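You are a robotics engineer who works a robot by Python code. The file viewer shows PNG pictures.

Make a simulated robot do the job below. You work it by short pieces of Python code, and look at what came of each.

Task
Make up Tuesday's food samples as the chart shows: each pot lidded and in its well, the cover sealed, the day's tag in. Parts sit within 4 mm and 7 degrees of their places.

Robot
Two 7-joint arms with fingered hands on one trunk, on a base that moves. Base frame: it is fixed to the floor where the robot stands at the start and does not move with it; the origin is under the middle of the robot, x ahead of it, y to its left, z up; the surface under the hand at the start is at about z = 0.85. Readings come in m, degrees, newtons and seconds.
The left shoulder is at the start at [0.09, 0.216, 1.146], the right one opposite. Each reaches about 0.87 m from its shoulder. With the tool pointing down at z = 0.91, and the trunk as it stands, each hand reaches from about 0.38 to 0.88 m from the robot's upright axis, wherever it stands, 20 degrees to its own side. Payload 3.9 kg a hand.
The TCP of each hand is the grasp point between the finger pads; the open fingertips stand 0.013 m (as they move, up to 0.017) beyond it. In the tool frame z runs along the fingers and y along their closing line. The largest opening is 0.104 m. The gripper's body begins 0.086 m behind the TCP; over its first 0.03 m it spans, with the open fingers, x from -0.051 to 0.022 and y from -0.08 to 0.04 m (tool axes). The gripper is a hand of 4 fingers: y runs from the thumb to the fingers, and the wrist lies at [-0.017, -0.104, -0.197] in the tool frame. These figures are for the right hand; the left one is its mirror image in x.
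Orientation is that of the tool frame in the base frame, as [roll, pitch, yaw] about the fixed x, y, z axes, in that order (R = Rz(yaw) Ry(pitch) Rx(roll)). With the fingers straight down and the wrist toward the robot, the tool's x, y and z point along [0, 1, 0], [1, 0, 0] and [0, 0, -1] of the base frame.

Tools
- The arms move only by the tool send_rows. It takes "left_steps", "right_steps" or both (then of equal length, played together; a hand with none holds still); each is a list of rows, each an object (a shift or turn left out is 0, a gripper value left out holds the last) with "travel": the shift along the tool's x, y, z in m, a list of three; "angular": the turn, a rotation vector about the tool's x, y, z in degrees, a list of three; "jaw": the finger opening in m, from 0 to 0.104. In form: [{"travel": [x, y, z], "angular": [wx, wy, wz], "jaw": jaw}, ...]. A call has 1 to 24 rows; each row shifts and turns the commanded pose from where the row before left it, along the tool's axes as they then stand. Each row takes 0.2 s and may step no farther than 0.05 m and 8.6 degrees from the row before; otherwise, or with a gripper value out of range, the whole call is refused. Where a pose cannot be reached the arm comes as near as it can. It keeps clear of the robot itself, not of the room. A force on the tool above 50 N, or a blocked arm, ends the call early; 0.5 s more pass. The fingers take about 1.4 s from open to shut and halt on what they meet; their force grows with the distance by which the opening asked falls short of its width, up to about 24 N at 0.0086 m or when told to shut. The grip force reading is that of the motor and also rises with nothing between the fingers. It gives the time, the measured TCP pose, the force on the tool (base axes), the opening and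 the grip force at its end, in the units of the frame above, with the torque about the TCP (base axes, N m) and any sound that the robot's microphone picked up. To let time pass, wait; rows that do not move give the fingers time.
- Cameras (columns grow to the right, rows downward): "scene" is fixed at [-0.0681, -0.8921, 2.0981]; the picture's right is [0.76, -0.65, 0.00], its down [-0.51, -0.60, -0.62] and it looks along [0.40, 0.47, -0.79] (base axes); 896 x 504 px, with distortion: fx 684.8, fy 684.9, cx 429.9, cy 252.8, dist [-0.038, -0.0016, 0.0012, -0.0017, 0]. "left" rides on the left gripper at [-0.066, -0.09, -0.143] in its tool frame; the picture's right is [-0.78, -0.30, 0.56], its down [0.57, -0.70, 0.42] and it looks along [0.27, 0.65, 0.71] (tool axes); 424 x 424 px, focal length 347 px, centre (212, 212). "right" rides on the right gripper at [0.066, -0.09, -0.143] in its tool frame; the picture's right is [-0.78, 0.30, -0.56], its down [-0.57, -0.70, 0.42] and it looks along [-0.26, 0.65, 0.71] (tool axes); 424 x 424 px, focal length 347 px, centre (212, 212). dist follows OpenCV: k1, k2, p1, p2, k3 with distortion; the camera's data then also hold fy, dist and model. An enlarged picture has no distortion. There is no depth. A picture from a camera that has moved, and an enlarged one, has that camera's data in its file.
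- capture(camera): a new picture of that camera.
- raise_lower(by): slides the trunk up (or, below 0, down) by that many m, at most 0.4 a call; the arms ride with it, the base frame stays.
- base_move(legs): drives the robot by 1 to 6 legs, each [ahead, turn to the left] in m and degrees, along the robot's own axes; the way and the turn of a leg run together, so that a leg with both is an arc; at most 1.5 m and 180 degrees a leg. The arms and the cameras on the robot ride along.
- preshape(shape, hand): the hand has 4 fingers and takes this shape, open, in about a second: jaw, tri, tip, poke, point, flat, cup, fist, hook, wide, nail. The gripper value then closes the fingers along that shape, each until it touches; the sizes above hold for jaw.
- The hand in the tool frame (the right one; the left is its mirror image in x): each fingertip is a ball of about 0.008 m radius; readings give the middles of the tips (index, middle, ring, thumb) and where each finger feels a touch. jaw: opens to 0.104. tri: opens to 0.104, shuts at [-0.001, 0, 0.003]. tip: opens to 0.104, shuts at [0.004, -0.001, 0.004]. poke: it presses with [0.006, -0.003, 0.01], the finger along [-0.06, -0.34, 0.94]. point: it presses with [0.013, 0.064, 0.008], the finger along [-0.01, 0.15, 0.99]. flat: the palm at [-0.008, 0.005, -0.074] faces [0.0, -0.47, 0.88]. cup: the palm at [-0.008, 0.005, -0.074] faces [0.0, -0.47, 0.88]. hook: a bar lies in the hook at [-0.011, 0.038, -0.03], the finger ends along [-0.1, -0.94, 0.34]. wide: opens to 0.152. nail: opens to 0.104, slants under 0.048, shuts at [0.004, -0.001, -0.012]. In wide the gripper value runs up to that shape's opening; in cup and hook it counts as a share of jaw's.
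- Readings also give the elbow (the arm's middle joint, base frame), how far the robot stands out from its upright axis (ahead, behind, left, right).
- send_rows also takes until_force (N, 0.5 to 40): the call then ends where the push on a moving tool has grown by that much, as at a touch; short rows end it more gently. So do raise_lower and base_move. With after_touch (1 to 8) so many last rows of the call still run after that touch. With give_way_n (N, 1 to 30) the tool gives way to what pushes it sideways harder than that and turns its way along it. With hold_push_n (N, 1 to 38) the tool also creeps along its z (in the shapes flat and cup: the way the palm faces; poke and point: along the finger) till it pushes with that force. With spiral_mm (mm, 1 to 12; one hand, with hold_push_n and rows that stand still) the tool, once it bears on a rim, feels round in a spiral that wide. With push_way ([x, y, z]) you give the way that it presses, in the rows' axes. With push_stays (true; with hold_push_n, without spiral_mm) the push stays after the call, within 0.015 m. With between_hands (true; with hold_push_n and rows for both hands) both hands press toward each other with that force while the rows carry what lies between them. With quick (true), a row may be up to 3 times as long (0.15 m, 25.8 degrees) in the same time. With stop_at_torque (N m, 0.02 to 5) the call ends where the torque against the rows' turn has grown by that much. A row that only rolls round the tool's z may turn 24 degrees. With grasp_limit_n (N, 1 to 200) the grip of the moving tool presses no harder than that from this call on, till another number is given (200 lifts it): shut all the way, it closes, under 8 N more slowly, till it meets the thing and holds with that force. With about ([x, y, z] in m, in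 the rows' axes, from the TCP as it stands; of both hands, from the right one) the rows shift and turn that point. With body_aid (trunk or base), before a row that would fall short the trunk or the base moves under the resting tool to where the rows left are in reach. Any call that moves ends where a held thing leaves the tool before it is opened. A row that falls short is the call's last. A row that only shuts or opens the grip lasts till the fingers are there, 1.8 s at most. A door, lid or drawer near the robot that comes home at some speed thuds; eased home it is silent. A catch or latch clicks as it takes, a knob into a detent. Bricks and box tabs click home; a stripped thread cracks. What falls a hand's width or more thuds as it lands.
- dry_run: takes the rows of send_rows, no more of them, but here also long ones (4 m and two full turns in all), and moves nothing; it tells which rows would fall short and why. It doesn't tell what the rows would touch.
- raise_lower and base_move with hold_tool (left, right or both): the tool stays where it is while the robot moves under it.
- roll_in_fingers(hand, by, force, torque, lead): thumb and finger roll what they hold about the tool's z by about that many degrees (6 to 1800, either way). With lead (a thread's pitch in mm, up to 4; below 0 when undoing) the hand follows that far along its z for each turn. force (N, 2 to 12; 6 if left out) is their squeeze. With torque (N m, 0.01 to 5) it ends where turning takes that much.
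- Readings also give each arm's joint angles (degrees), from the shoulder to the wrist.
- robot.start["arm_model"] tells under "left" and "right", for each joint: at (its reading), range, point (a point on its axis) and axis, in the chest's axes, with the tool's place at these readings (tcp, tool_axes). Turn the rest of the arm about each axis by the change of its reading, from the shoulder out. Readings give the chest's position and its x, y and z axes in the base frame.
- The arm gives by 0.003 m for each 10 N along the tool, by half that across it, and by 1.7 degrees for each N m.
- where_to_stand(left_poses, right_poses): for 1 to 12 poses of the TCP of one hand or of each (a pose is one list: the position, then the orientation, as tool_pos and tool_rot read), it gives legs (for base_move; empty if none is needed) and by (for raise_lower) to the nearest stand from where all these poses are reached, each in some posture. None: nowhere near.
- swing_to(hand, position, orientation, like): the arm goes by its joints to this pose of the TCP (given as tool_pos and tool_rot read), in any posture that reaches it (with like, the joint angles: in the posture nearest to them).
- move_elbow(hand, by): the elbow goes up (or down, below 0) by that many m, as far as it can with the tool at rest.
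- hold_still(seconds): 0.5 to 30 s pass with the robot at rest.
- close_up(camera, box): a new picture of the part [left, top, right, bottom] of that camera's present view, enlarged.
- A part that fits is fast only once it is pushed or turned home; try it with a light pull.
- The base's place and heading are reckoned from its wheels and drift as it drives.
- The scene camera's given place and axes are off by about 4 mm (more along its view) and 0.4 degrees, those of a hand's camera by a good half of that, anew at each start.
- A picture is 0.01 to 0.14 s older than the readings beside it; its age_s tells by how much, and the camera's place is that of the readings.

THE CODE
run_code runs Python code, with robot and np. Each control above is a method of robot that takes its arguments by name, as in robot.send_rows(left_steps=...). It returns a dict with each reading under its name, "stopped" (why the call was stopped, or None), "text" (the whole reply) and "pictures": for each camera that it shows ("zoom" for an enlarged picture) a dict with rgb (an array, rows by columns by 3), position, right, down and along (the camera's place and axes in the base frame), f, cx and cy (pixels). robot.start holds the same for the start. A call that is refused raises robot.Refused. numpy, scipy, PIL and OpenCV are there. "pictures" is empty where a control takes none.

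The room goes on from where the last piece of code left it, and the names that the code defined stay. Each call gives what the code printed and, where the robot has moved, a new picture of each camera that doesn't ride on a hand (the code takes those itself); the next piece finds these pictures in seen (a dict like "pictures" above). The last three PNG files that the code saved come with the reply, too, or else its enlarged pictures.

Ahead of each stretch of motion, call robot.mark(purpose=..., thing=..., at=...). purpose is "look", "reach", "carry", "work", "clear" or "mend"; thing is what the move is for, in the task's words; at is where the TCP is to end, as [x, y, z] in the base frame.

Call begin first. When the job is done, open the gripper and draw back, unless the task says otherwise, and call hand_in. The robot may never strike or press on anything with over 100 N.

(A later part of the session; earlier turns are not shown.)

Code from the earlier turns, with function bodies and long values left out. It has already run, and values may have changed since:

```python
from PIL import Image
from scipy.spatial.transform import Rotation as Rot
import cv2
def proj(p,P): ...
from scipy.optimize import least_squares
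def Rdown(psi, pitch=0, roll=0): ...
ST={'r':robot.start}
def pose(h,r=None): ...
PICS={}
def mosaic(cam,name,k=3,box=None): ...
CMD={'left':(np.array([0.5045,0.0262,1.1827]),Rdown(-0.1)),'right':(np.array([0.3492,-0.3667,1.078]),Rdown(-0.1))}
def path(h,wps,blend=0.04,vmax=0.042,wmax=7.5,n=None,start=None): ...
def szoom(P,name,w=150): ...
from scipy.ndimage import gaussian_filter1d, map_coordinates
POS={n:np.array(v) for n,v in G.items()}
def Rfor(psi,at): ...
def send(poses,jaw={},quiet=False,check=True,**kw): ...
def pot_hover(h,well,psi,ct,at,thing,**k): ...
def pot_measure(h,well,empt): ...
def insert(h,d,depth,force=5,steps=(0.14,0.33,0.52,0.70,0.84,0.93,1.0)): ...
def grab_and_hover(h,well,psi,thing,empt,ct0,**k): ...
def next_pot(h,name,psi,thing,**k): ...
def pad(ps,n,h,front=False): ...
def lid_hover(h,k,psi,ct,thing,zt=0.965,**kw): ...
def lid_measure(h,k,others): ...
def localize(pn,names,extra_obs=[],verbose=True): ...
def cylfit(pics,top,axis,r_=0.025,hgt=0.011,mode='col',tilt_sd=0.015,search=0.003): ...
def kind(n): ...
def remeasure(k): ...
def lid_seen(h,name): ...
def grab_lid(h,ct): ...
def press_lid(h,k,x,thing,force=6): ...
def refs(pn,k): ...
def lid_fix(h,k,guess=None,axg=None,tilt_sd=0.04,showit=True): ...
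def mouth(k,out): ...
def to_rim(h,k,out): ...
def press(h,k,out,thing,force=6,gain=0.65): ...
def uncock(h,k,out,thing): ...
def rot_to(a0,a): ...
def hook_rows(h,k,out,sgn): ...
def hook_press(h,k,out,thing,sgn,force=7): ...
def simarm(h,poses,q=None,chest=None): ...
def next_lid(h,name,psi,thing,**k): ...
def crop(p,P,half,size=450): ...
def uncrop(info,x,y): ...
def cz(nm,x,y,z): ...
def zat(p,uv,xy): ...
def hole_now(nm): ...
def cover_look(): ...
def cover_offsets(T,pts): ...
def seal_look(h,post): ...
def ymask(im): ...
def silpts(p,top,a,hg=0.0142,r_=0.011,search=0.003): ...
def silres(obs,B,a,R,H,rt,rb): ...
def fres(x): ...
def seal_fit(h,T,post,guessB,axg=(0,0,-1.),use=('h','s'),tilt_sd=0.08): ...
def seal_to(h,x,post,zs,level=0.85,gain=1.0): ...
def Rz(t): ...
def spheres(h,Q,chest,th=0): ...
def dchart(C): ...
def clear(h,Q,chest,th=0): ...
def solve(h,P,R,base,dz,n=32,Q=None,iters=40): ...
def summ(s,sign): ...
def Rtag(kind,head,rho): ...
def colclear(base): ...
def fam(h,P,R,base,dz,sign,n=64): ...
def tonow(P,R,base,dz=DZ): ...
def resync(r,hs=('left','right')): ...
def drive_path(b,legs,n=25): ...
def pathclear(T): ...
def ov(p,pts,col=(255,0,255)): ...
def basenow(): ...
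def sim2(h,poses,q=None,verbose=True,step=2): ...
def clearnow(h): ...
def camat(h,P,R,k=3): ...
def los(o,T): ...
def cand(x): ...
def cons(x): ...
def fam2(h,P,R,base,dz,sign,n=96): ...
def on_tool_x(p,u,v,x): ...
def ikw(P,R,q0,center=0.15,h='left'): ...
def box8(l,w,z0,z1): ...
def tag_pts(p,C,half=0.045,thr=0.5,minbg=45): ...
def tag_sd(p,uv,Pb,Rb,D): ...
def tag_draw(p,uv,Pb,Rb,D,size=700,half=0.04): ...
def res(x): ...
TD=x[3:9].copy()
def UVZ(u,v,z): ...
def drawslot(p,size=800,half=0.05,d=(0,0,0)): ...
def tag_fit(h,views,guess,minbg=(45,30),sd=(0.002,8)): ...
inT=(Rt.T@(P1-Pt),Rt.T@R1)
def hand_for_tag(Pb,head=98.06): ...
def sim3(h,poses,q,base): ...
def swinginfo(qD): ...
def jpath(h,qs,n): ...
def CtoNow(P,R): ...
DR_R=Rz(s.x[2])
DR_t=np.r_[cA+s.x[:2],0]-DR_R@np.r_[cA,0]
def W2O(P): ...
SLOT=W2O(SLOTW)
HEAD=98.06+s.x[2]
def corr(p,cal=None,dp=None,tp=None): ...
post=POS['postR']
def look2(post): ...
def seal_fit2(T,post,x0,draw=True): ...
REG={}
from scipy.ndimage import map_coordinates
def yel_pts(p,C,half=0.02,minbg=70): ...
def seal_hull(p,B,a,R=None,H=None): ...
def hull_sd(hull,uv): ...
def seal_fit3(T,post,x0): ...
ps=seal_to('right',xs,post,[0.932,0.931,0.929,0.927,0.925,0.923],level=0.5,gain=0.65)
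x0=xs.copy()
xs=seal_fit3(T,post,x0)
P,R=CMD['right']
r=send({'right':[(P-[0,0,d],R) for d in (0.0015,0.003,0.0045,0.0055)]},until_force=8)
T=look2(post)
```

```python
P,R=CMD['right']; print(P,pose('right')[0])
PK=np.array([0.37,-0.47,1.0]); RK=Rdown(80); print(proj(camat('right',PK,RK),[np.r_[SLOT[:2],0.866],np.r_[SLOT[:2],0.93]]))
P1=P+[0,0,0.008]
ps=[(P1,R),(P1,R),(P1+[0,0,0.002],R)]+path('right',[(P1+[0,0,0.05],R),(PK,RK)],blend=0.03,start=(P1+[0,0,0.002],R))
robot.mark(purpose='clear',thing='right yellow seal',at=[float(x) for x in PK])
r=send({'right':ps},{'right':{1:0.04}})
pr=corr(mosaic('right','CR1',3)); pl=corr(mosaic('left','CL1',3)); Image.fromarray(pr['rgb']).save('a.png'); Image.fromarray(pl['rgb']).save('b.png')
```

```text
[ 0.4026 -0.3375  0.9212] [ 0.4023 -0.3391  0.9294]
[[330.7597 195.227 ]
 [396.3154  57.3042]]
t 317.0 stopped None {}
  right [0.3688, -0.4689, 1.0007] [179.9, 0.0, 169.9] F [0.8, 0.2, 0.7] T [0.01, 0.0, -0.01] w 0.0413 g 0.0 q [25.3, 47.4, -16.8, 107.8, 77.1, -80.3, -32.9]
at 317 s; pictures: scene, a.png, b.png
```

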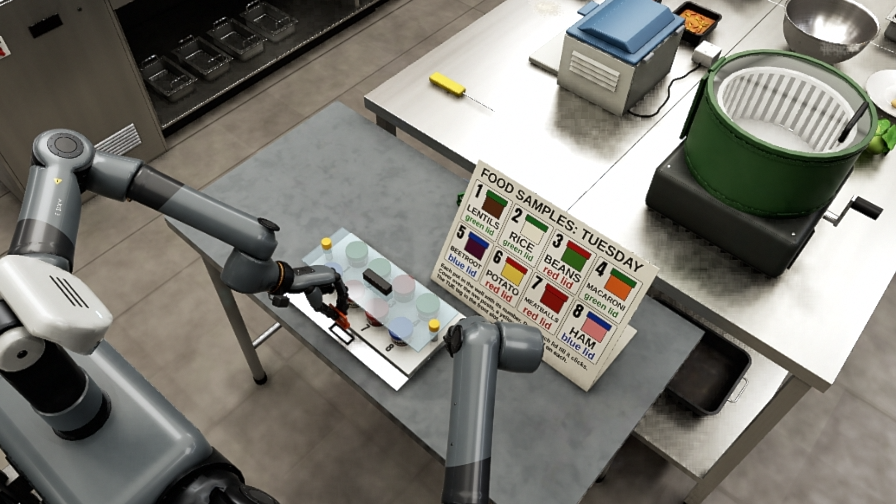

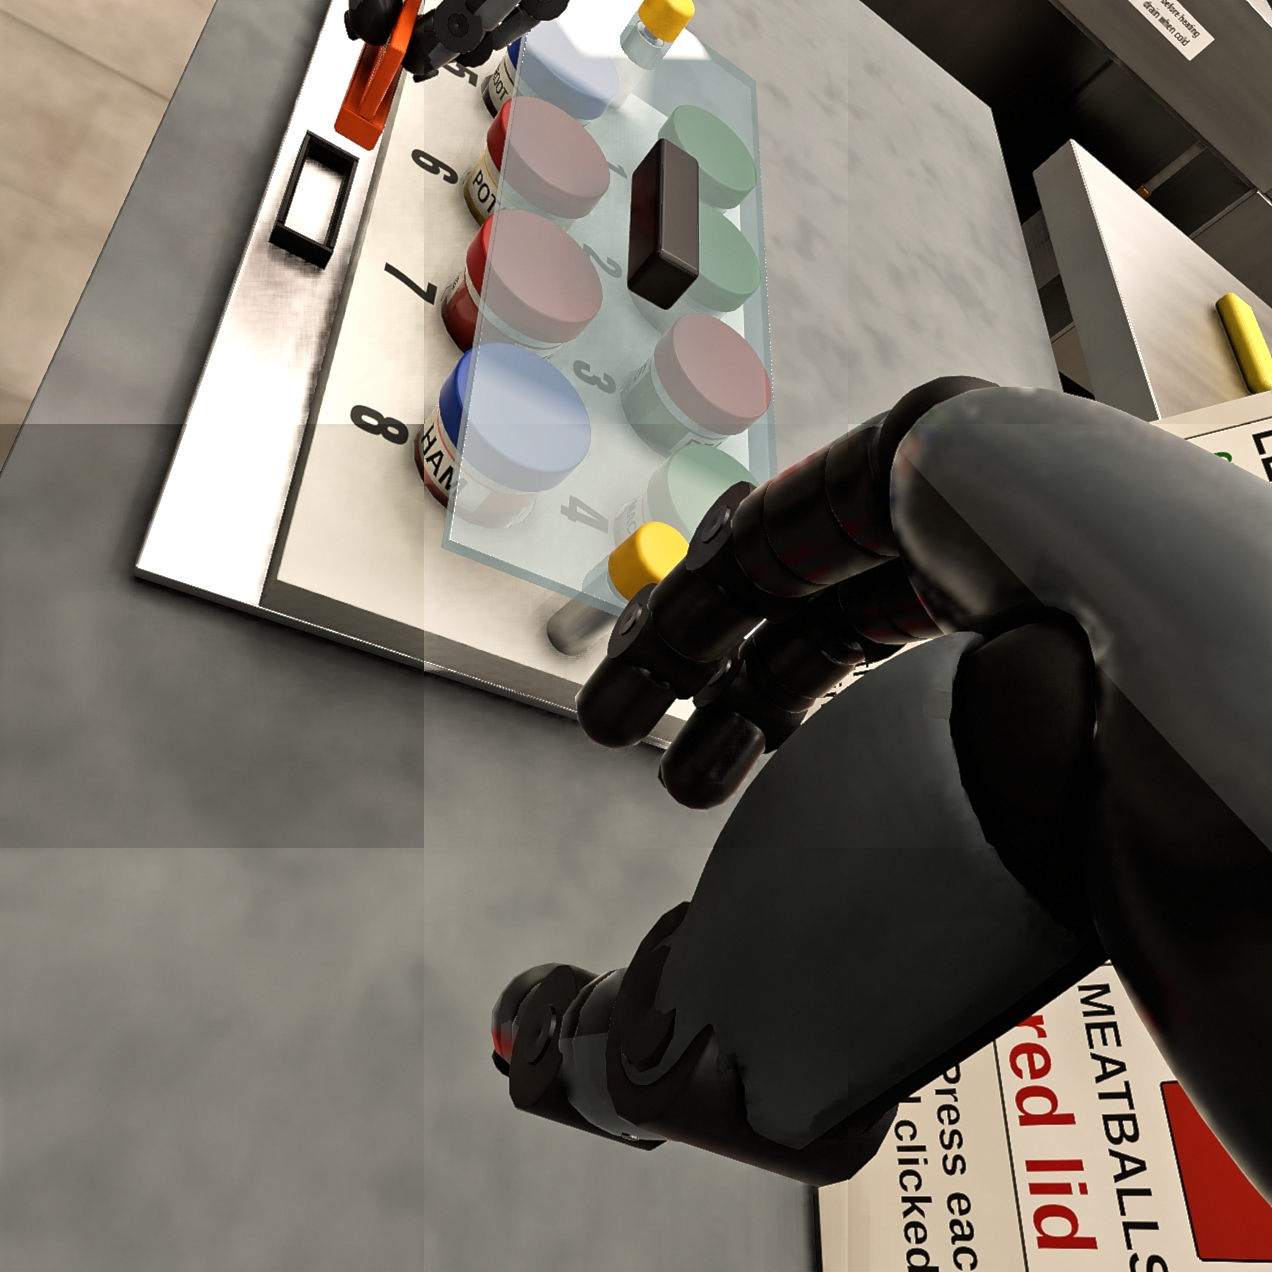

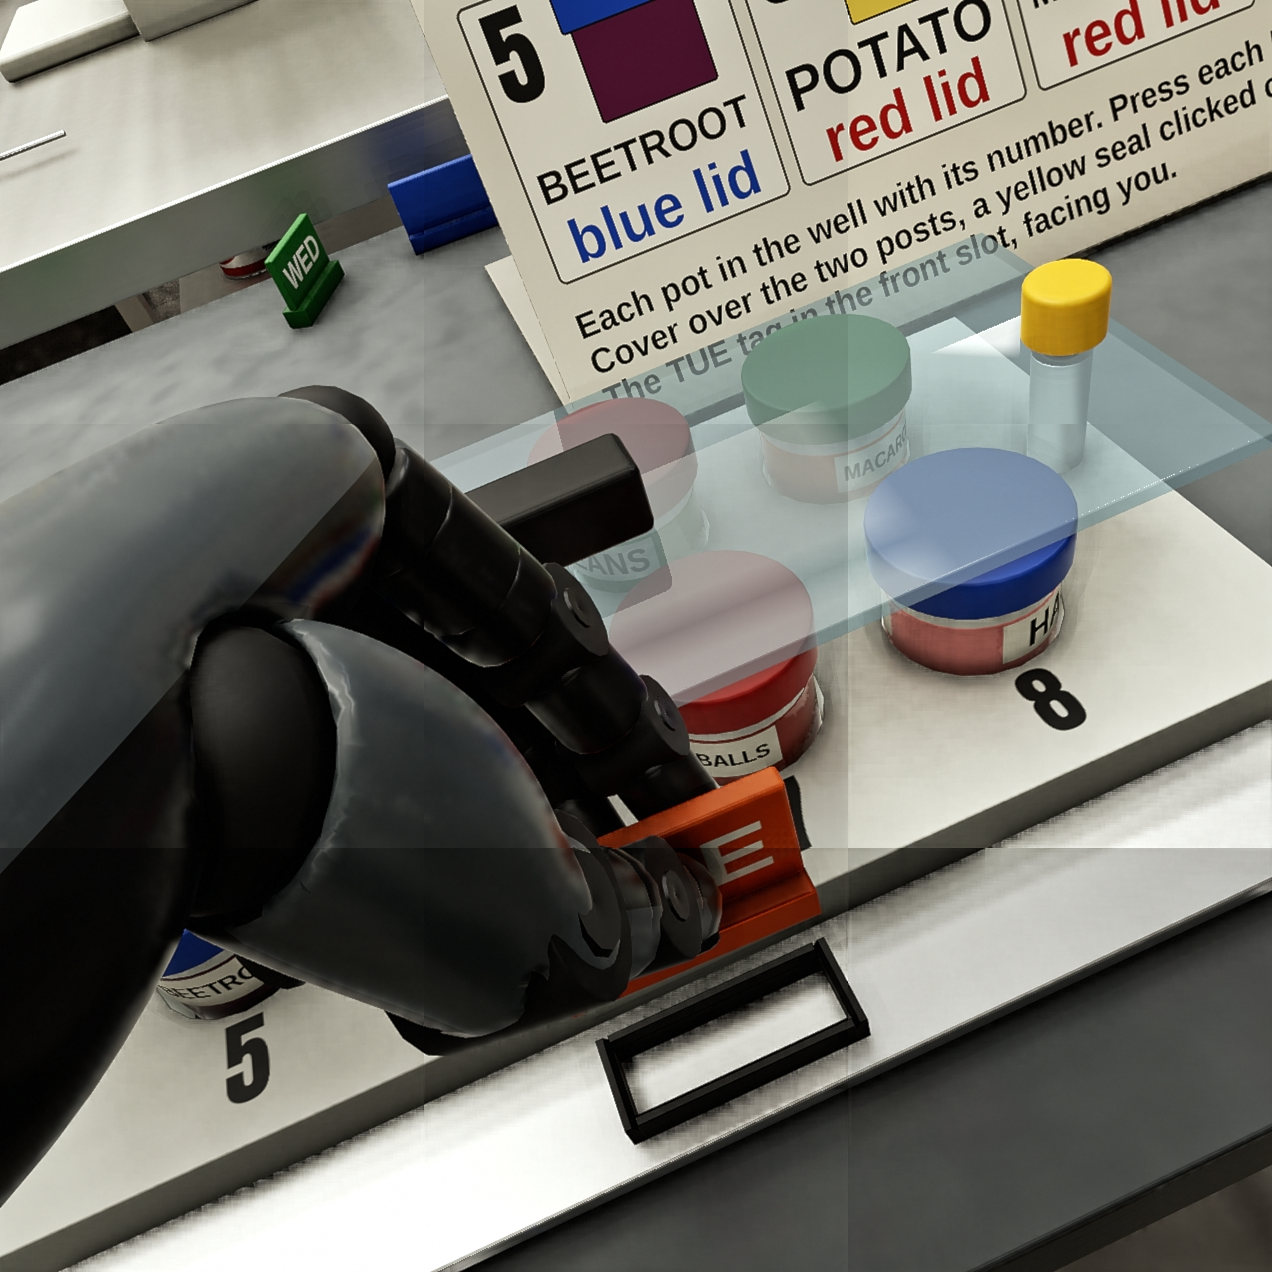

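```python
def look3():
    out=[]
    for h in ('left','right'):
        c_=camat(h,*pose(h),k=6); zt=pose('left')[0][2]
        uv=proj(c_,[np.r_[SLOT[:2]+[a*0.02,b*0.035],z] for a in(-1,1) for b in(-1,1) for z in(0.856,zt+0.012)])
        j0,i0=np.clip((uv.min(0)//424).astype(int),0,5); j1,i1=np.clip((uv.max(0)//424).astype(int)+1,1,6)
        out.append(corr(mosaic(h,'tmp'+h,6,(i0,i1,j0,j1))))
    out.append(corr(szoom((*SLOT[:2],0.88),'tmp',130))); return out
def slot_pts(p,C,half=0.04):
    im=p['rgb'].astype(float); u,v=proj(p,C); d=(np.array(C)-p['position'])@p['along']; hw=int(half*p['f']/d)
    x0,y0=max(int(u)-hw,0),max(int(v)-hw,0); t=cv2.GaussianBlur(im[y0:int(v)+hw,x0:int(u)+hw],(0,0),0.7); g=t[...,1]
    lin=(g/255.)**2.2
    m=(t.max(-1)<55).astype(np.uint8); m=cv2.morphologyEx(m,cv2.MORPH_CLOSE,np.ones((3,3)))
    cs,_=cv2.findContours(m,cv2.RETR_LIST,cv2.CHAIN_APPROX_NONE); out=[]; s=np.arange(-3,3.01,0.25)
    for cc in cs:
        if len(cc)<60: continue
        sm=gaussian_filter1d(cc[:,0].astype(float),2,axis=0,mode='wrap'); tg=np.roll(sm,-2,0)-np.roll(sm,2,0); tg/=np.linalg.norm(tg,axis=1,keepdims=True)+1e-9; nn=np.c_[-tg[:,1],tg[:,0]]
        if map_coordinates(m.astype(float),(sm+3*nn)[:,::-1].T,order=1).mean()>0.5: nn=-nn
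        for a,n in zip(sm[::3],nn[::3]):
            pr_=map_coordinates(g,(a+s[:,None]*n)[:,::-1].T,order=1,mode='nearest'); b=map_coordinates(t[...,2],(a+5*n)[::-1,None],order=1,mode='nearest')[0]
            if b<75: continue
            k=np.gradient(pr_).argmax(); out.append(a+n*s[k]+[x0,y0])
    return np.array(out)
def phull(p,Pts): q=proj(p,Pts); return q[cv2.convexHull(q.astype(np.float32),returnPoints=False)[:,0]]
def slot_sd(p,uv,C,hd,D):
    OL,OW,IL,IW,z0,z1=D; R=Rz(hd); C=np.r_[C[:2],C[2] if len(C)>2 else 0]
    so=hull_sd(phull(p,C+box8(OL,OW,z0,z1)@R.T),uv)
    si=np.maximum(hull_sd(phull(p,C+box8(IL,IW,z0,z0)[::2]@R.T),uv),hull_sd(phull(p,C+box8(IL,IW,z1,z1)[::2]@R.T),uv))
    return np.where(np.abs(so)<np.abs(si),so,si)*((np.r_[C[:2],0.862]-p['position'])@p['along'])/p['f']*1e3
def slot_draw(t,f,p,C,hd,D):
    OL,OW,IL,IW,z0,z1=D
    for B in (box8(OL,OW,z0,z1),box8(IL,IW,z0,z1)):
        q=f(proj(p,C+B@Rz(hd).T))
        for i in range(8):
            for b in (1,2,4):
                if not i&b: cv2.line(t,tuple((q[i]*8).astype(int)),tuple((q[i|b]*8).astype(int)),(0,255,0),1,cv2.LINE_AA,3)
V3=look3(); Vs=V3[:2]+[corr(PICS['V_slot'])]
UV=[slot_pts(p,np.r_[SLOT[:2],0.862]) for p in Vs]
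D0=np.array([0.058,0.022,0.052,0.016,0.857,0.866])
UV=[uv[np.abs(slot_sd(p,uv,np.r_[SLOT[:2],0],HEAD,D0))<3] for p,uv in zip(Vs,UV)]; print([len(u) for u in UV])
def res(x): return np.concatenate([slot_sd(p,uv,np.r_[x[2*i:2*i+2],0],x[6],x[7:]) for i,(p,uv) in enumerate(zip(Vs,UV))]+[(x[:2]-x[2:4])/0.001*0.5,(x[:2]-x[4:6])/0.001*0.5,(x[11:12]-0.857)/0.001*0.5])
x=np.r_[np.tile(SLOT[:2],3),HEAD,D0]
for fs in(0.7,0.15): s=least_squares(res,x,x_scale=[1e-3]*6+[1]+[1e-3]*6,loss='cauchy',f_scale=fs); x=s.x
print((x[:6].reshape(3,2)-SLOT[:2])*1e3,x[6],x[7:]*1e3,np.median(np.abs(s.fun))); SX=x.copy()
tiles=[]
for i,(p,uv) in enumerate(zip(Vs,UV)):
    C=np.r_[SLOT[:2],0.862]; t,(u,v,k,size)=crop(p,C,0.038*p['f']/((C-p['position'])@p['along']),600); f=lambda w:(w-[u,v])*k+size/2; t0=(255*(t/255.)**0.55).astype(np.uint8)
    slot_draw(t,f,p,np.r_[x[2*i:2*i+2],0],x[6],x[7:])
    for q in f(uv): cv2.circle(t,tuple((q*8).astype(int)),8,(255,0,255),-1,cv2.LINE_AA,3)
    tiles.append(np.vstack([t,t0]))
Image.fromarray(np.hstack(tiles)).save('a.png')
```

```text
[806, 269, 264]
[[ -5.8377  -1.0954]
 [ -0.2022 -11.0747]
 [ -2.7679  -5.8867]] 98.76109059479607 [ 54.9803  20.0409  49.4442  16.0149 866.3802 875.7435] 0.07523551586966062
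at 317 s; pictures: a.png
```

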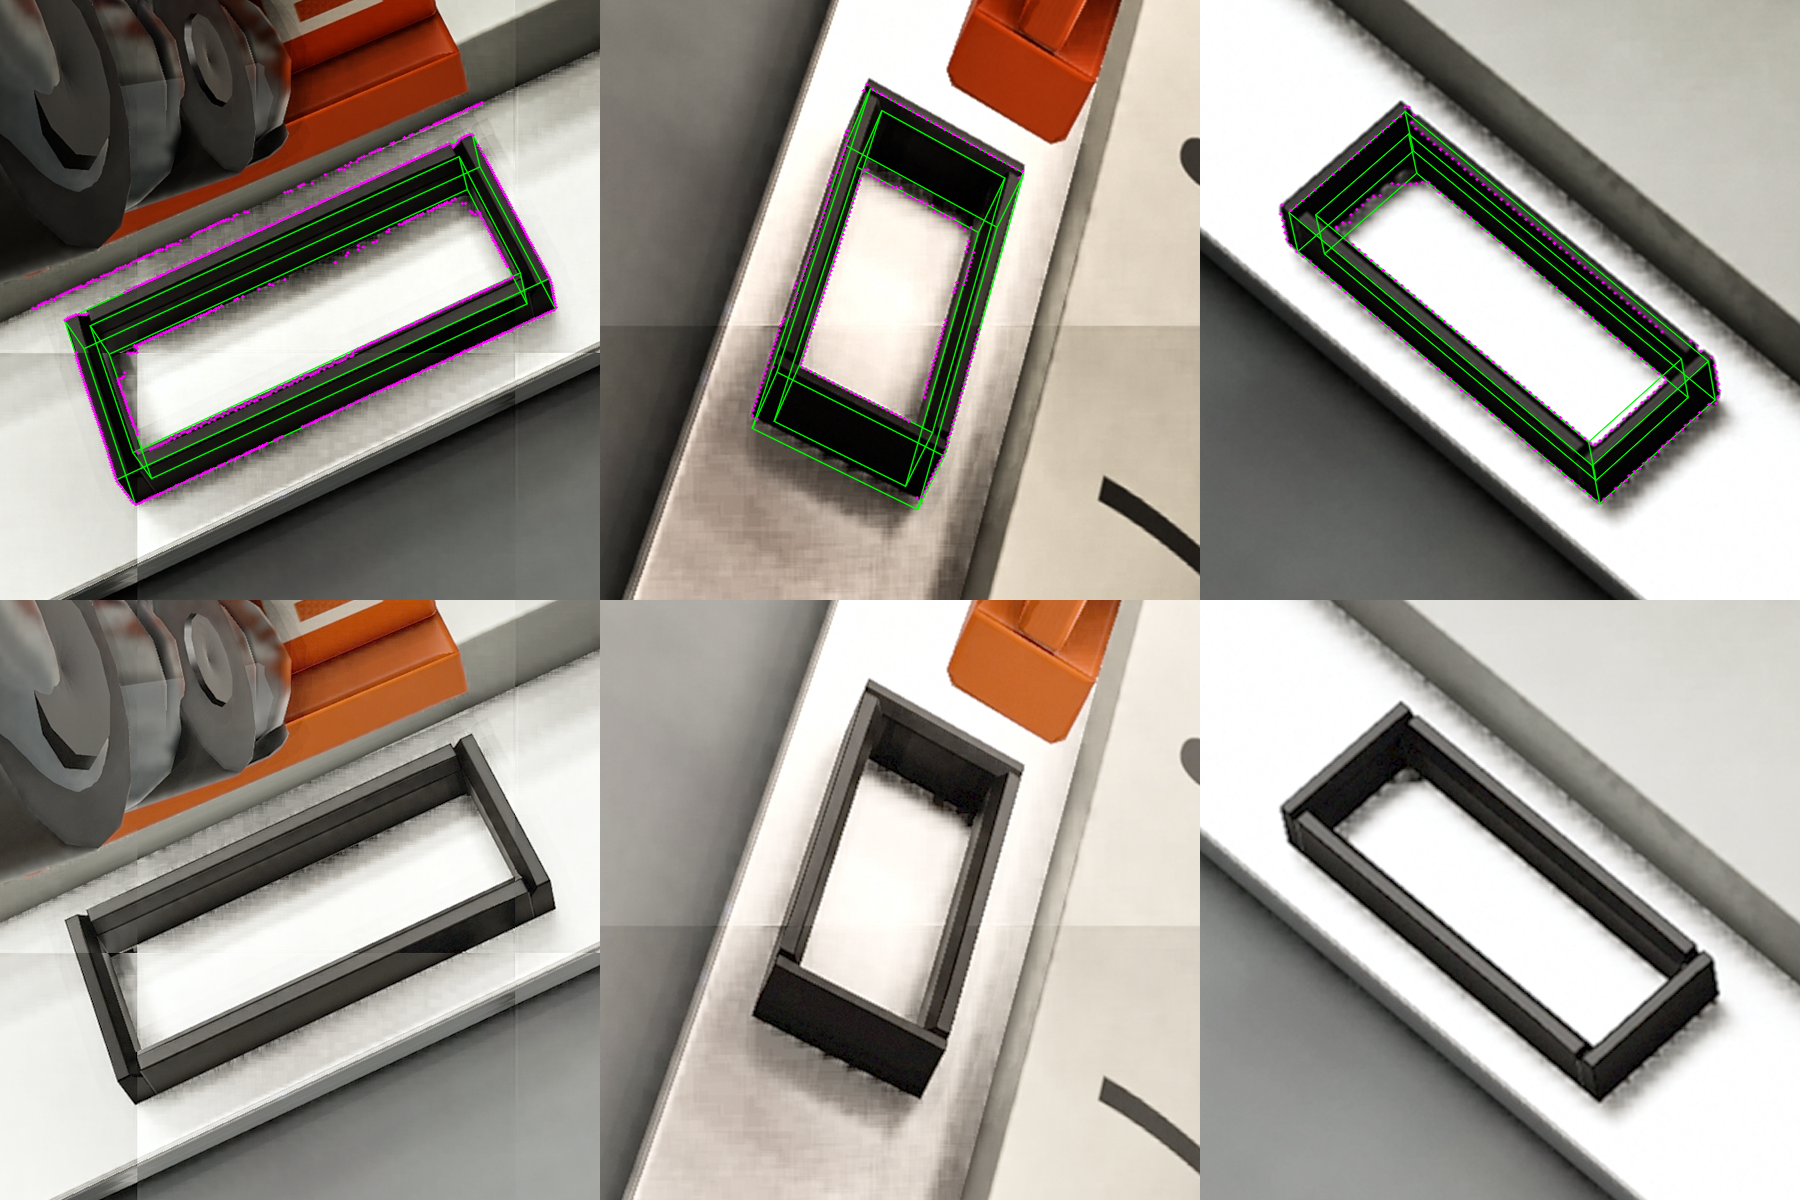

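```python
# (along: +1 left end, across: +1 front, top?) -> pixel in the tiles above
picks=[{(-1,-1,1):(471,135),(-1,1,1):(549,280),(1,-1,1):(66,321),(1,1,1):(118,477),(-1,1,0):(554,308),(1,1,0):(135,503)},
       {(1,1,1):(269,79),(1,-1,1):(423,171),(-1,-1,1):(345,446),(-1,1,0):(152,414),(-1,-1,0):(320,498)},
       {(1,-1,1):(205,102),(1,1,1):(82,206),(-1,-1,1):(514,362),(-1,1,0):(397,498),(-1,-1,0):(519,392),(1,1,0):(90,245)}]
C=np.r_[SLOT[:2],0.862]; PK_=[]
for p,pk in zip(Vs,picks):
    _,info=crop(p,C,0.038*p['f']/((C-p['position'])@p['along']),600); PK_.append({k:np.array(uncrop(info,*v)) for k,v in pk.items()})
def res(x):
    o=[]
    for i,(p,pk) in enumerate(zip(Vs,PK_)):
        for (a,b,tp),uv in pk.items():
            L,W,z=x[3:6] if tp else x[6:9]; P=np.r_[x[:2],z]+Rz(x[2])@[a*L/2,b*W/2,0]+x[9+3*i:12+3*i]
            o.append((proj(p,P)-uv)*((P-p['position'])@p['along'])/p['f']/0.0002)
    return np.concatenate(o+[x[9:]/0.0007])
s=least_squares(res,np.r_[SLOT[:2],HEAD,0.058,0.02,0.866,0.056,0.02,0.857,np.zeros(9)],x_scale=[1e-3]*2+[1]+[1e-3]*15); x=s.x
print((x[:2]-SLOT[:2])*1e3,x[2],x[3:9]*1e3,x[9:].reshape(3,3)*1e3,np.abs(s.fun).max()); SX=x.copy()
SC_=x[:2].copy(); SHD=x[2]; SZ0,SZ1=x[8],x[5]; SOFF=x[9:].reshape(3,3)
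def regd(V,offs):
    out=[]
    for p,o in zip(V,offs): q=dict(p); q['position']=p['position']-o; out.append(q)
    return out
def tag_fit3(V,guess,minbg=(45,45,60)):
    Pb,Rb=guess; UV=[tag_pts(p,Pb+Rb[:,2]*0.018,minbg=mb) for p,mb in zip(V,minbg)]
    mk=lambda x:(Pb+x[:3],Rot.from_rotvec(np.radians(x[3:6])).as_matrix()@Rb); x=np.zeros(6+3*len(V))
    for fs,lim in ((1.0,3.5),(0.3,1.2),(0.1,0.6)):
        P,R=mk(x); U=[uv[np.abs(tag_sd(p,uv,P+x[6+3*i:9+3*i],R,TD))<lim] if len(uv) else uv for i,(p,uv) in enumerate(zip(V,UV))]
        def res(x):
            P,R=mk(x); o=[]
            for i,(p,uv) in enumerate(zip(V,U)):
                if len(uv): d=tag_sd(p,uv,P+x[6+3*i:9+3*i],R,TD)/fs; o.append(np.sign(d)*np.sqrt(np.log1p(d*d))*fs/0.15*np.sqrt(30/max(len(uv),30)))
            return np.concatenate(o+[x[3:6]/8,x[6:]/0.0004])
        s=least_squares(res,x,x_scale=[1e-3]*3+[1]*3+[1e-3]*(len(x)-6)); x=s.x
    P,R=mk(x); Rs=Rz(SHD); d=Rs.T@(P-np.r_[SC_,SZ0])
    print('   tag-slot mm (along, to front, up)',d*1e3,'angles',Rot.from_matrix(Rs.T@R).as_rotvec(degrees=True),'n',[len(u) for u in U],'offs',(x[6:]*1e3).round(1))
    tiles=[]
    for i,(p,uv) in enumerate(zip(V,U)):
        t=tag_draw(p,uv if len(uv) else None,P+x[6+3*i:9+3*i],R,TD,600,0.045); Cc=P+x[6+3*i:9+3*i]+R[:,2]*TD[2]/2; u,v=proj(p,Cc); k=600/(2*0.045*p['f']/((Cc-p['position'])@p['along']))
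        for q in proj(p,np.r_[SC_,SZ1]+box8(SX[3],SX[4],0,0)@Rs.T): cv2.circle(t,tuple((((q-[u,v])*k+300)*8).astype(int)),20,(0,255,0),-1,cv2.LINE_AA,3)
        tiles.append(t)
    Image.fromarray(np.hstack(tiles)).save('a.png'); return P,R
Pt,Rt=V3[0]['tool']; P1,R1=tag_fit3(regd(V3,SOFF),(Pt+Rt@inT[0]-SOFF[0],Rt@inT[1])); print(Rt.T@(P1+SOFF[0]-Pt)*1e3,Pt,CMD['left'][0])
```

```text
[-1.3802 -0.6384] 98.622396805688 [ 56.6207  20.8324 867.822   56.4218  21.0933 859.2527] [[-1.0323  0.0733 -0.297 ]
 [ 0.0588  0.2362  0.2057]
 [ 0.9734 -0.3095  0.0913]] 2.382518249106717
   tag-slot mm (along, to front, up) [ 0.2104 -1.2465 52.6556] angles [ 0.4481 -0.1643 -1.4314] n [226, 144, 49] offs [ 0.2 -0.1  0.2  0.   0.  -0.1 -0.2  0.1 -0.1]
[11.6513 -2.6989 28.3293] [ 0.2668 -0.1979  0.9424] [ 0.2663 -0.1978  0.9416]
at 317 s; pictures: a.png
```

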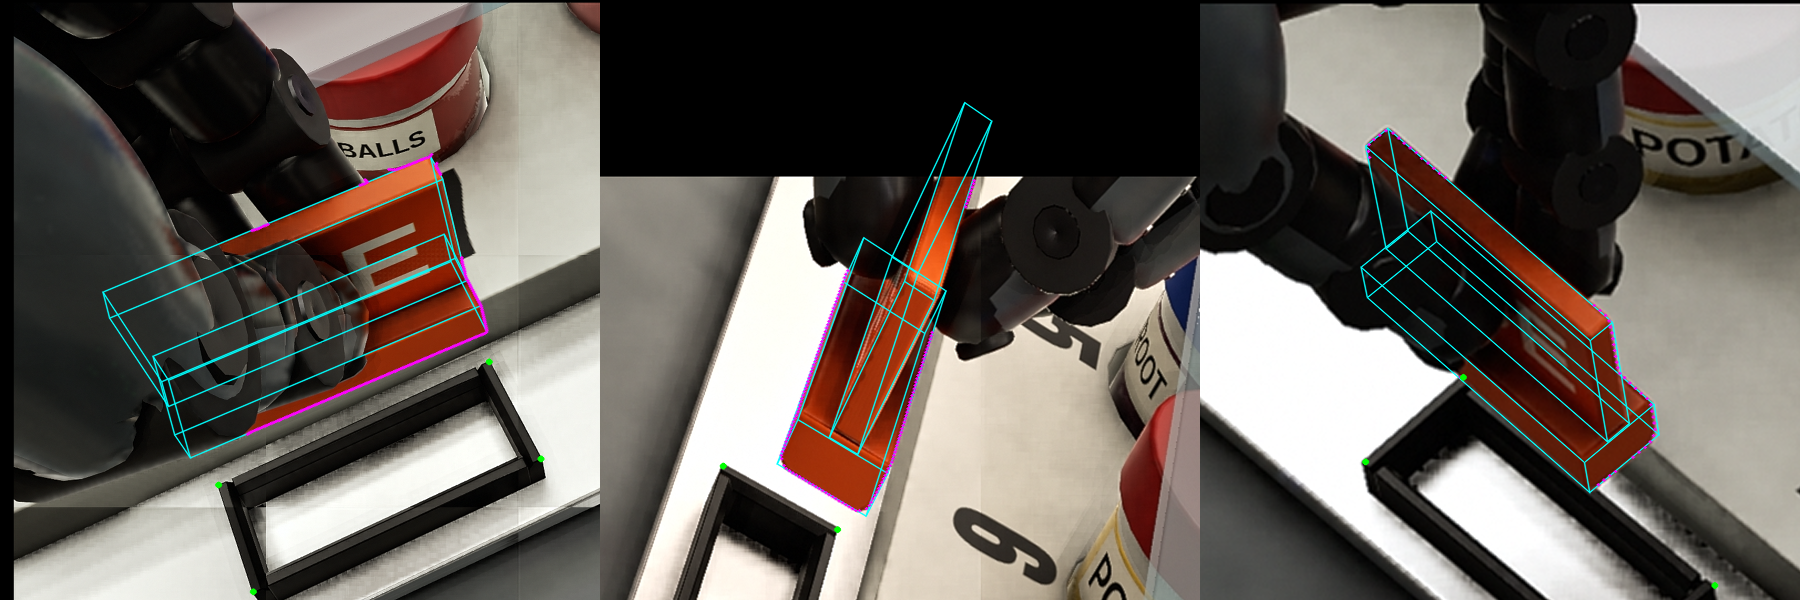

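```python
def tag_to(P1,R1,zs,gain=1.0,ga=1.0,bias=(0,0)):
    P0,R0=CMD['left']; Q=Rot.from_rotvec(ga*Rot.from_matrix(Rz(SHD)@R1.T).as_rotvec()).as_matrix(); tgt=P1[:2]+gain*(SC_+bias-P1[:2])
    return [(np.r_[tgt,z]+Q@(P0-P1),Q@R0) for z in zs]
robot.mark(purpose='carry',thing='TUE tag',at=[float(SC_[0]),float(SC_[1]),0.89])
ps=tag_to(P1,R1,[0.903,0.889,0.879,0.8745,0.873],gain=0.8)
r=send({'left':ps},until_force=None) if False else send({'left':ps}); print(r['left_touch'])
inT=(Rt.T@(P1+SOFF[0]-Pt),Rt.T@R1)
def reg_left(V):
    """shift of the left picture so that the slot's visible near outline fits"""
    return V
V3=look3(); Pt,Rt=V3[0]['tool']; P1,R1=tag_fit3(regd(V3,SOFF),(Pt+Rt@inT[0]-SOFF[0],Rt@inT[1])); print(Rt.T@(P1+SOFF[0]-Pt)*1e3,Pt,CMD['left'][0])
```

```text
t 318.2 stopped None {}
  left [0.2654, -0.1992, 0.9029] [174.8, 22.7, 95.0] F [0.4, -0.3, -0.1] T [0.02, 0.01, -0.03] w 0.0 g 12.2 q [70.6, 68.1, -95.2, 115.2, -155.6, 32.0, -73.6]
[[-0.0078, 0.0034, 0.0042], [0.0104, 0.0016, 0.0036], None, [0.0005, -0.0031, 0.0031]]
   tag-slot mm (along, to front, up) [-0.427  -0.0837 13.8983] angles [ 0.0145 -0.0627 -0.1426] n [273, 117, 60] offs [ 0.5 -0.1  0.2 -0.1 -0.3 -0.3 -0.4  0.4  0.1]
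[11.5071 -2.8134 28.4255] [ 0.2655 -0.1986  0.9036] [ 0.2651 -0.1981  0.9026]
at 318 s; pictures: scene, a.png
```

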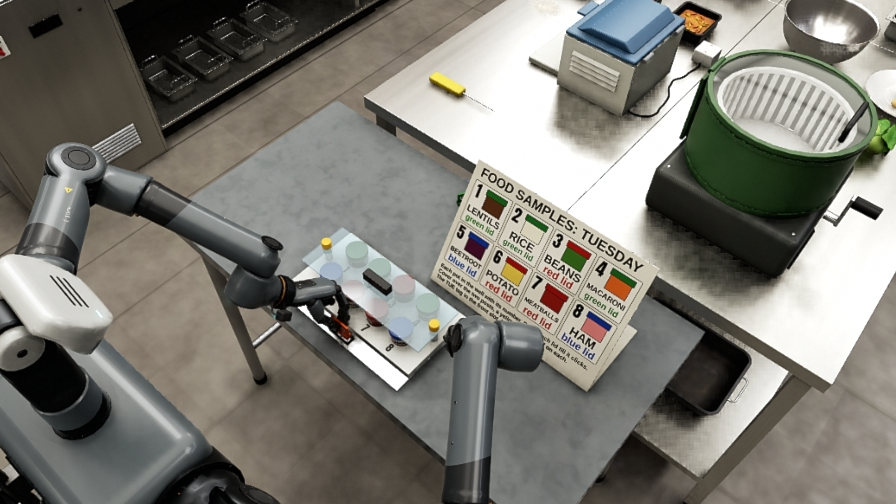

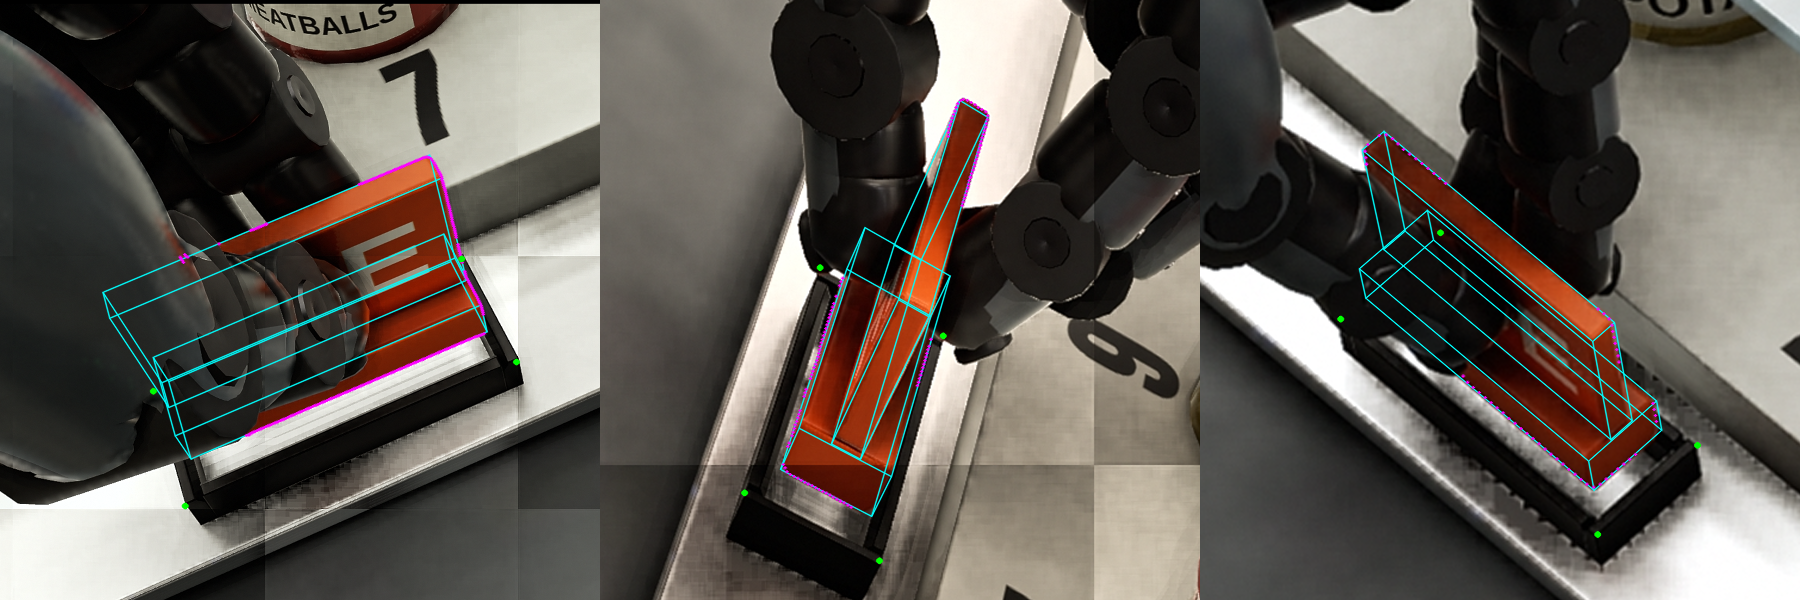

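```python
ps=tag_to(P1,R1,[0.870,0.867,0.864,0.8615,0.8595,0.858,0.857],gain=0.7,ga=0.0)
r=send({'left':ps},until_force=4); print(r['left_touch'],r['left_fingertips'])
V3=look3(); Pt,Rt=V3[0]['tool']; P1,R1=tag_fit3(regd(V3,SOFF),(Pt+Rt@inT[0]-SOFF[0],Rt@inT[1])); print(Rt.T@(P1+SOFF[0]-Pt)*1e3,Pt,CMD['left'][0])
pr=corr(mosaic('right','CR2',3,(0,1,0,2))); Image.fromarray(pr['rgb'][:424,100:800]).resize((1400,848),Image.LANCZOS).save('b.png')
```

```text
t 320.4 stopped stopped in row 7 (left hand): the force on the tool changed by as much as was asked; the commanded pose now lies on the row's line, as far along as the tool got {}
  left [0.265, -0.1978, 0.8899] [174.8, 22.5, 94.9] F [-0.4, -1.3, 1.1] T [-0.05, 0.05, 0.01] w 0.0 g 12.0 q [68.4, 66.9, -94.6, 113.8, -158.0, 31.8, -72.8]
[[-0.0086, 0.0034, 0.0044], [0.0106, 0.0017, 0.0038], None, [0.0018, -0.0029, 0.0032]] [[-0.0066, 0.0078, 0.0041], [0.0114, 0.0068, 0.0031], [0.0305, -0.0044, -0.064], [0.0004, -0.0081, 0.0031]]
   tag-slot mm (along, to front, up) [-0.5819 -3.4237  1.4826] angles [-6.1647  0.8549  0.1272] n [103, 55, 19] offs [ 0.6  0.3  0.4 -0.4 -0.2 -0.3 -0.2 -0.1 -0.1]
[10.358  -0.0004 27.9787] [ 0.266  -0.1978  0.8901] [ 0.265  -0.1978  0.8899]
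at 320 s; pictures: scene, a.png, b.png
```

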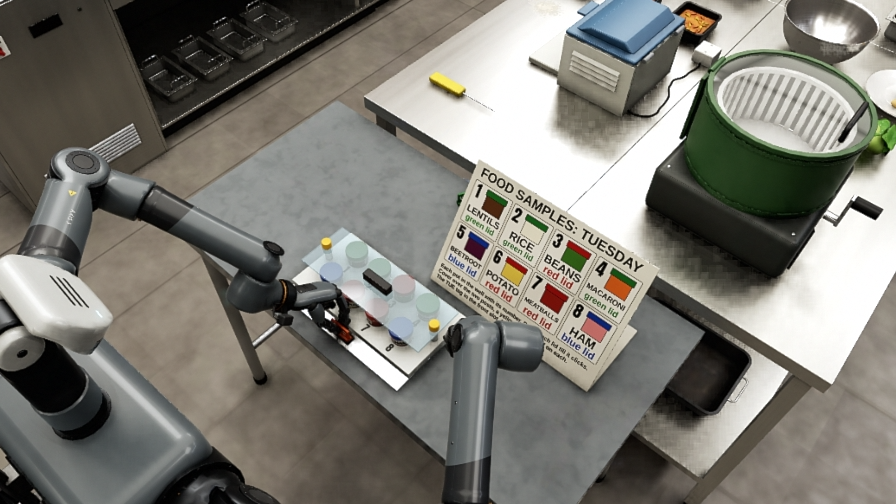

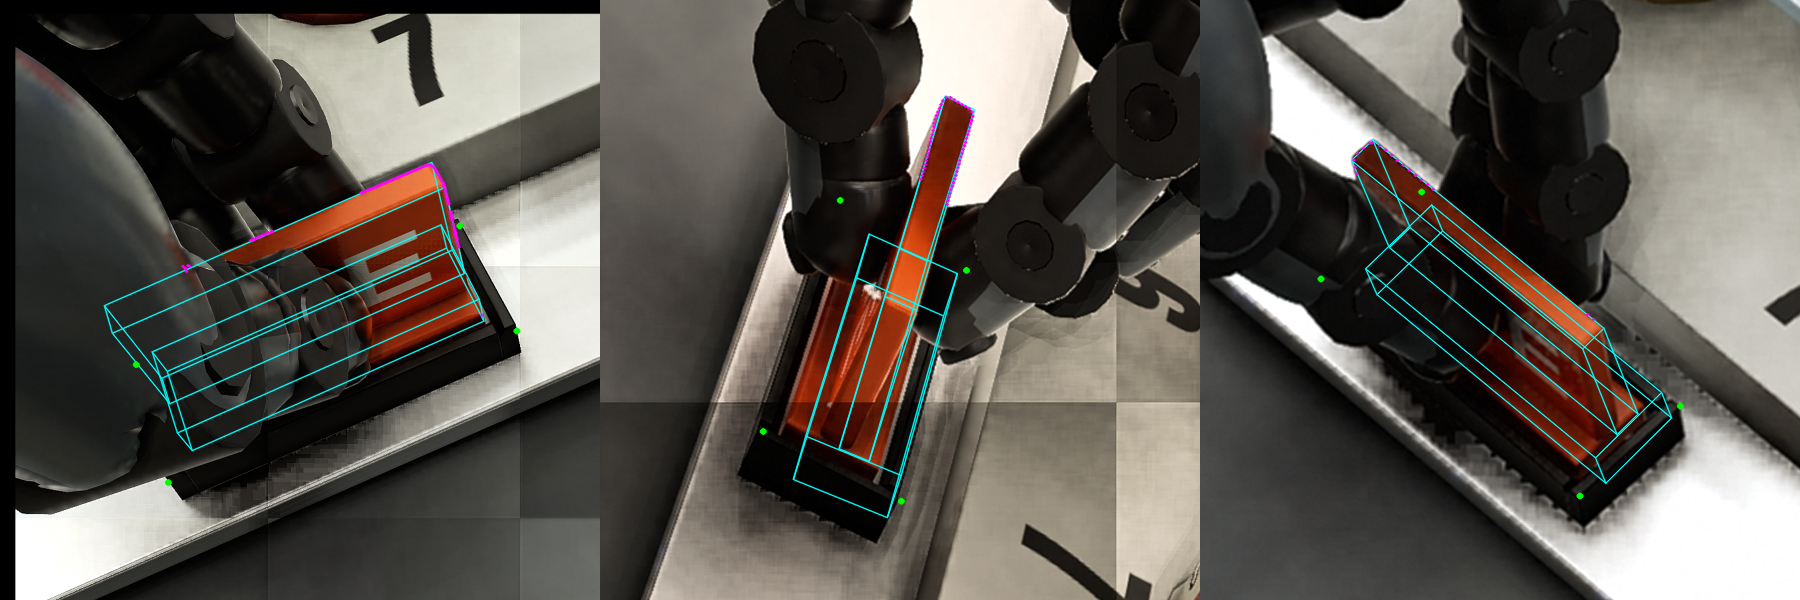

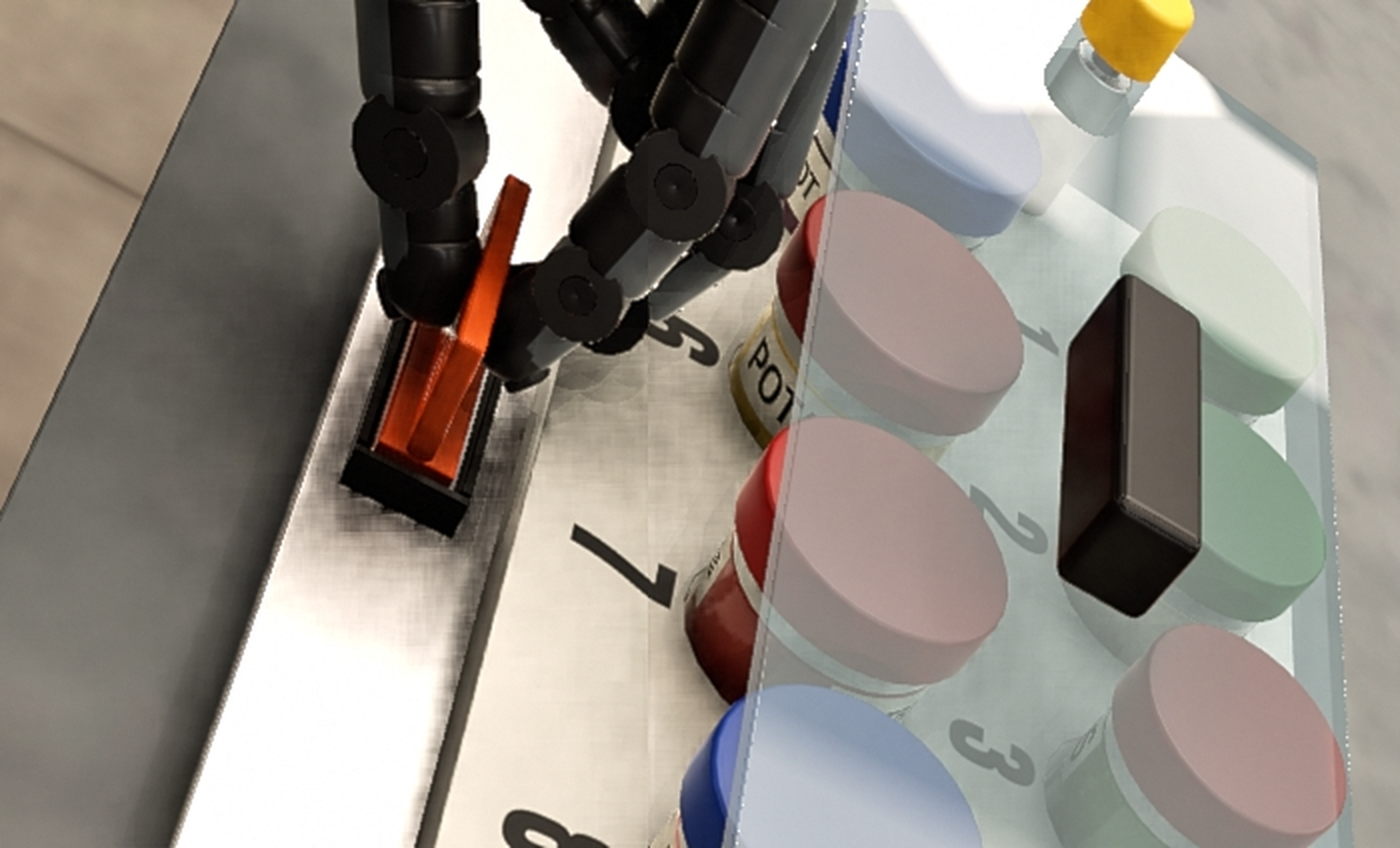

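```python
P,R=CMD['left']; PE=np.array([0.22,-0.09,1.04]); RE=Rz(5)@R
robot.mark(purpose='clear',thing='TUE tag',at=[float(x) for x in PE])
ps=[(P,R),(P+[0,0,0.001],R),(P+[0,0,0.002],R),(P+[-0.0003,0,0.012],R),(P+[-0.001,0,0.032],R)]
ps+=path('left',[(P+[-0.004,0.004,0.065],R),(PE,RE)],blend=0.03,start=ps[-1])
r=send({'left':ps},{'left':{0:0.014,6:0.06}},grasp_limit_n=200)
V3=look3(); P1,R1=tag_fit3(regd(V3,SOFF),(np.r_[SC_,SZ0],Rz(SHD)))
```

```text
t 324.1 stopped None {}
  left [0.2174, -0.0906, 1.0398] [174.8, 22.8, 99.9] F [-0.4, -0.6, -0.4] T [-0.01, -0.01, 0.0] w 0.0611 g 0.1 q [89.3, 104.0, -106.2, 127.5, -113.6, 21.7, -113.4]
   tag-slot mm (along, to front, up) [0.119  0.4389 0.3891] angles [ 0.296  -0.4259  0.2866] n [154, 83, 60] offs [ 0.2 -0.   0.1 -0.2 -0.  -0.1 -0.   0.1  0. ]
at 324 s; pictures: scene, a.png
```

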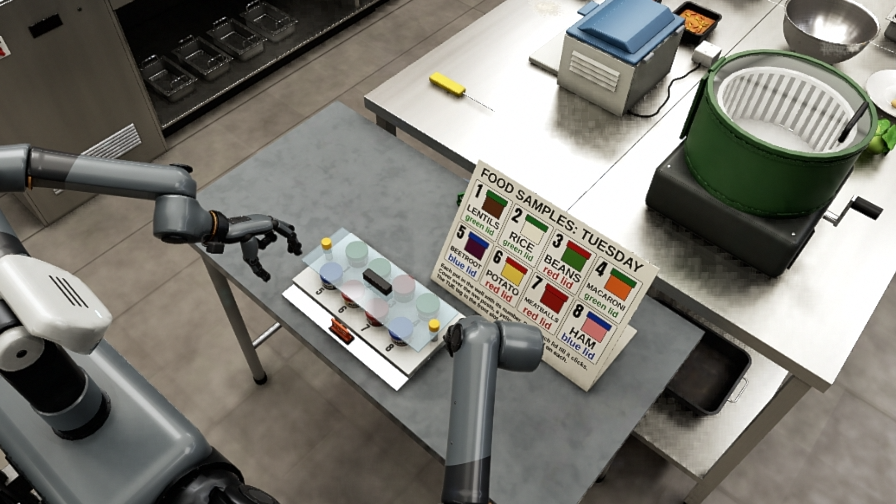

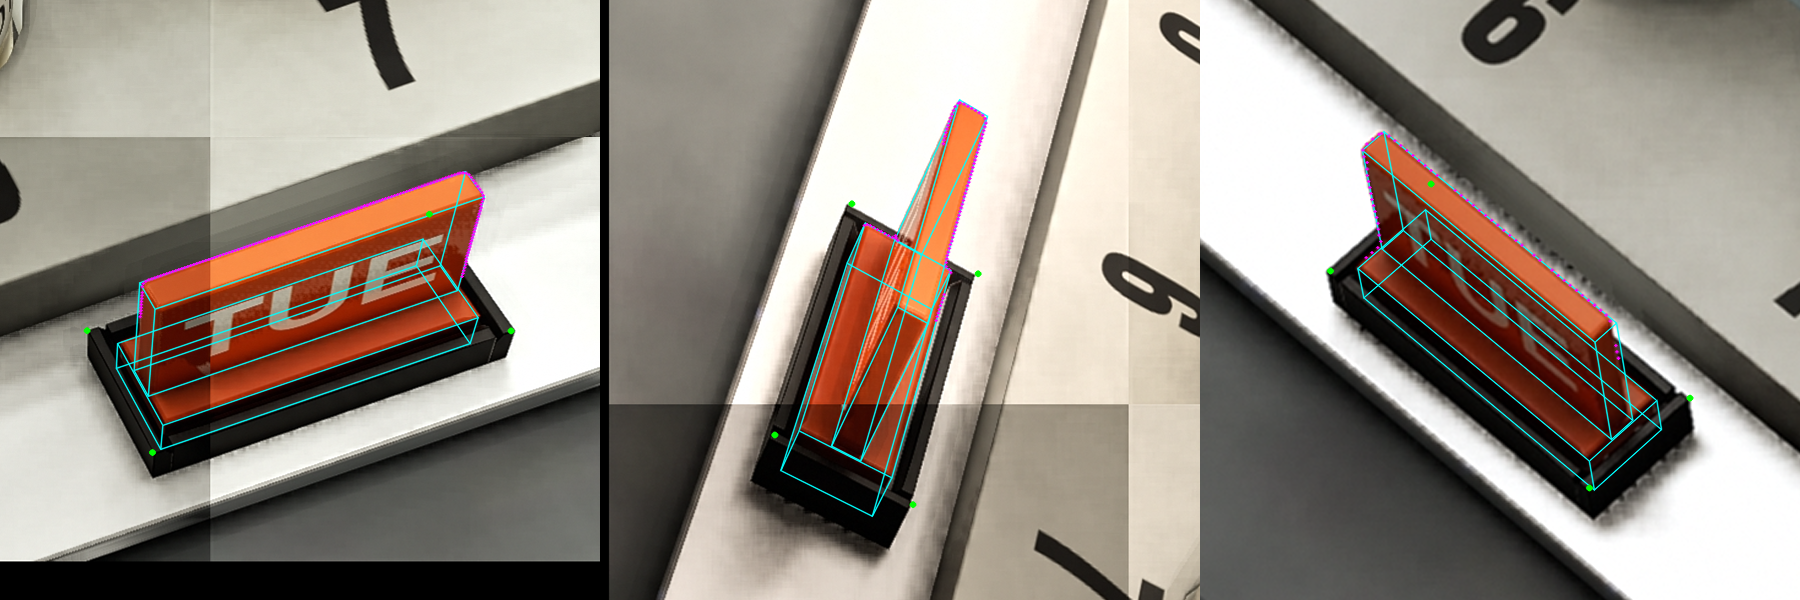

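```python
def szoomO(P,w):
    Pw=DR_R.T@(np.array(P)-DR_t); return corr(szoom(Pw,'tmp',w))
pa=szoomO((*POS['w2']*0.5+POS['w7']*0.5,0.9),260)
tiles=[]
for nm in ('postL','postR'):
    p=szoomO((*POS[nm],0.925),70); im=p['rgb'].copy()
    cv2.polylines(im,[(seal_hull(p,np.r_[POS[nm],0.9185],[0,0,1])*8).astype(np.int32)],True,(255,0,255),1,cv2.LINE_AA,3); tiles.append(im[:,224:672])
Image.fromarray(np.vstack([pa['rgb'],np.hstack(tiles)])).save('a.png')
now=robot.capture(camera='scene')['pictures']['scene']['rgb']; st=robot.start['pictures']['scene']['rgb']
d=np.abs(cv2.GaussianBlur(now,(0,0),1).astype(int)-cv2.GaussianBlur(st,(0,0),1).astype(int)).max(-1)
Image.fromarray(np.clip(d*3,0,255).astype(np.uint8)).save('b.png')
pl=corr(mosaic('left','END',3)); Image.fromarray(ov(pl,[W2O(x) for x in([0.7502,-0.1409,0.887],[0.7525,-0.1901,0.887])]+[np.r_[POS['l%d'%i],0.9118] for i in range(1,9)])).save('c.png')
print({k:ST['r'].get(k) for k in('left_tool_pos','right_tool_pos','left_width','right_width','left_touch','right_touch')})
```

```text
{'left_tool_pos': [0.2174, -0.0906, 1.0398], 'right_tool_pos': [0.3675, -0.4696, 1.0006], 'left_width': 0.0611, 'right_width': 0.0413, 'left_touch': None, 'right_touch': None}
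at 324 s; pictures: a.png, b.png, c.png
```

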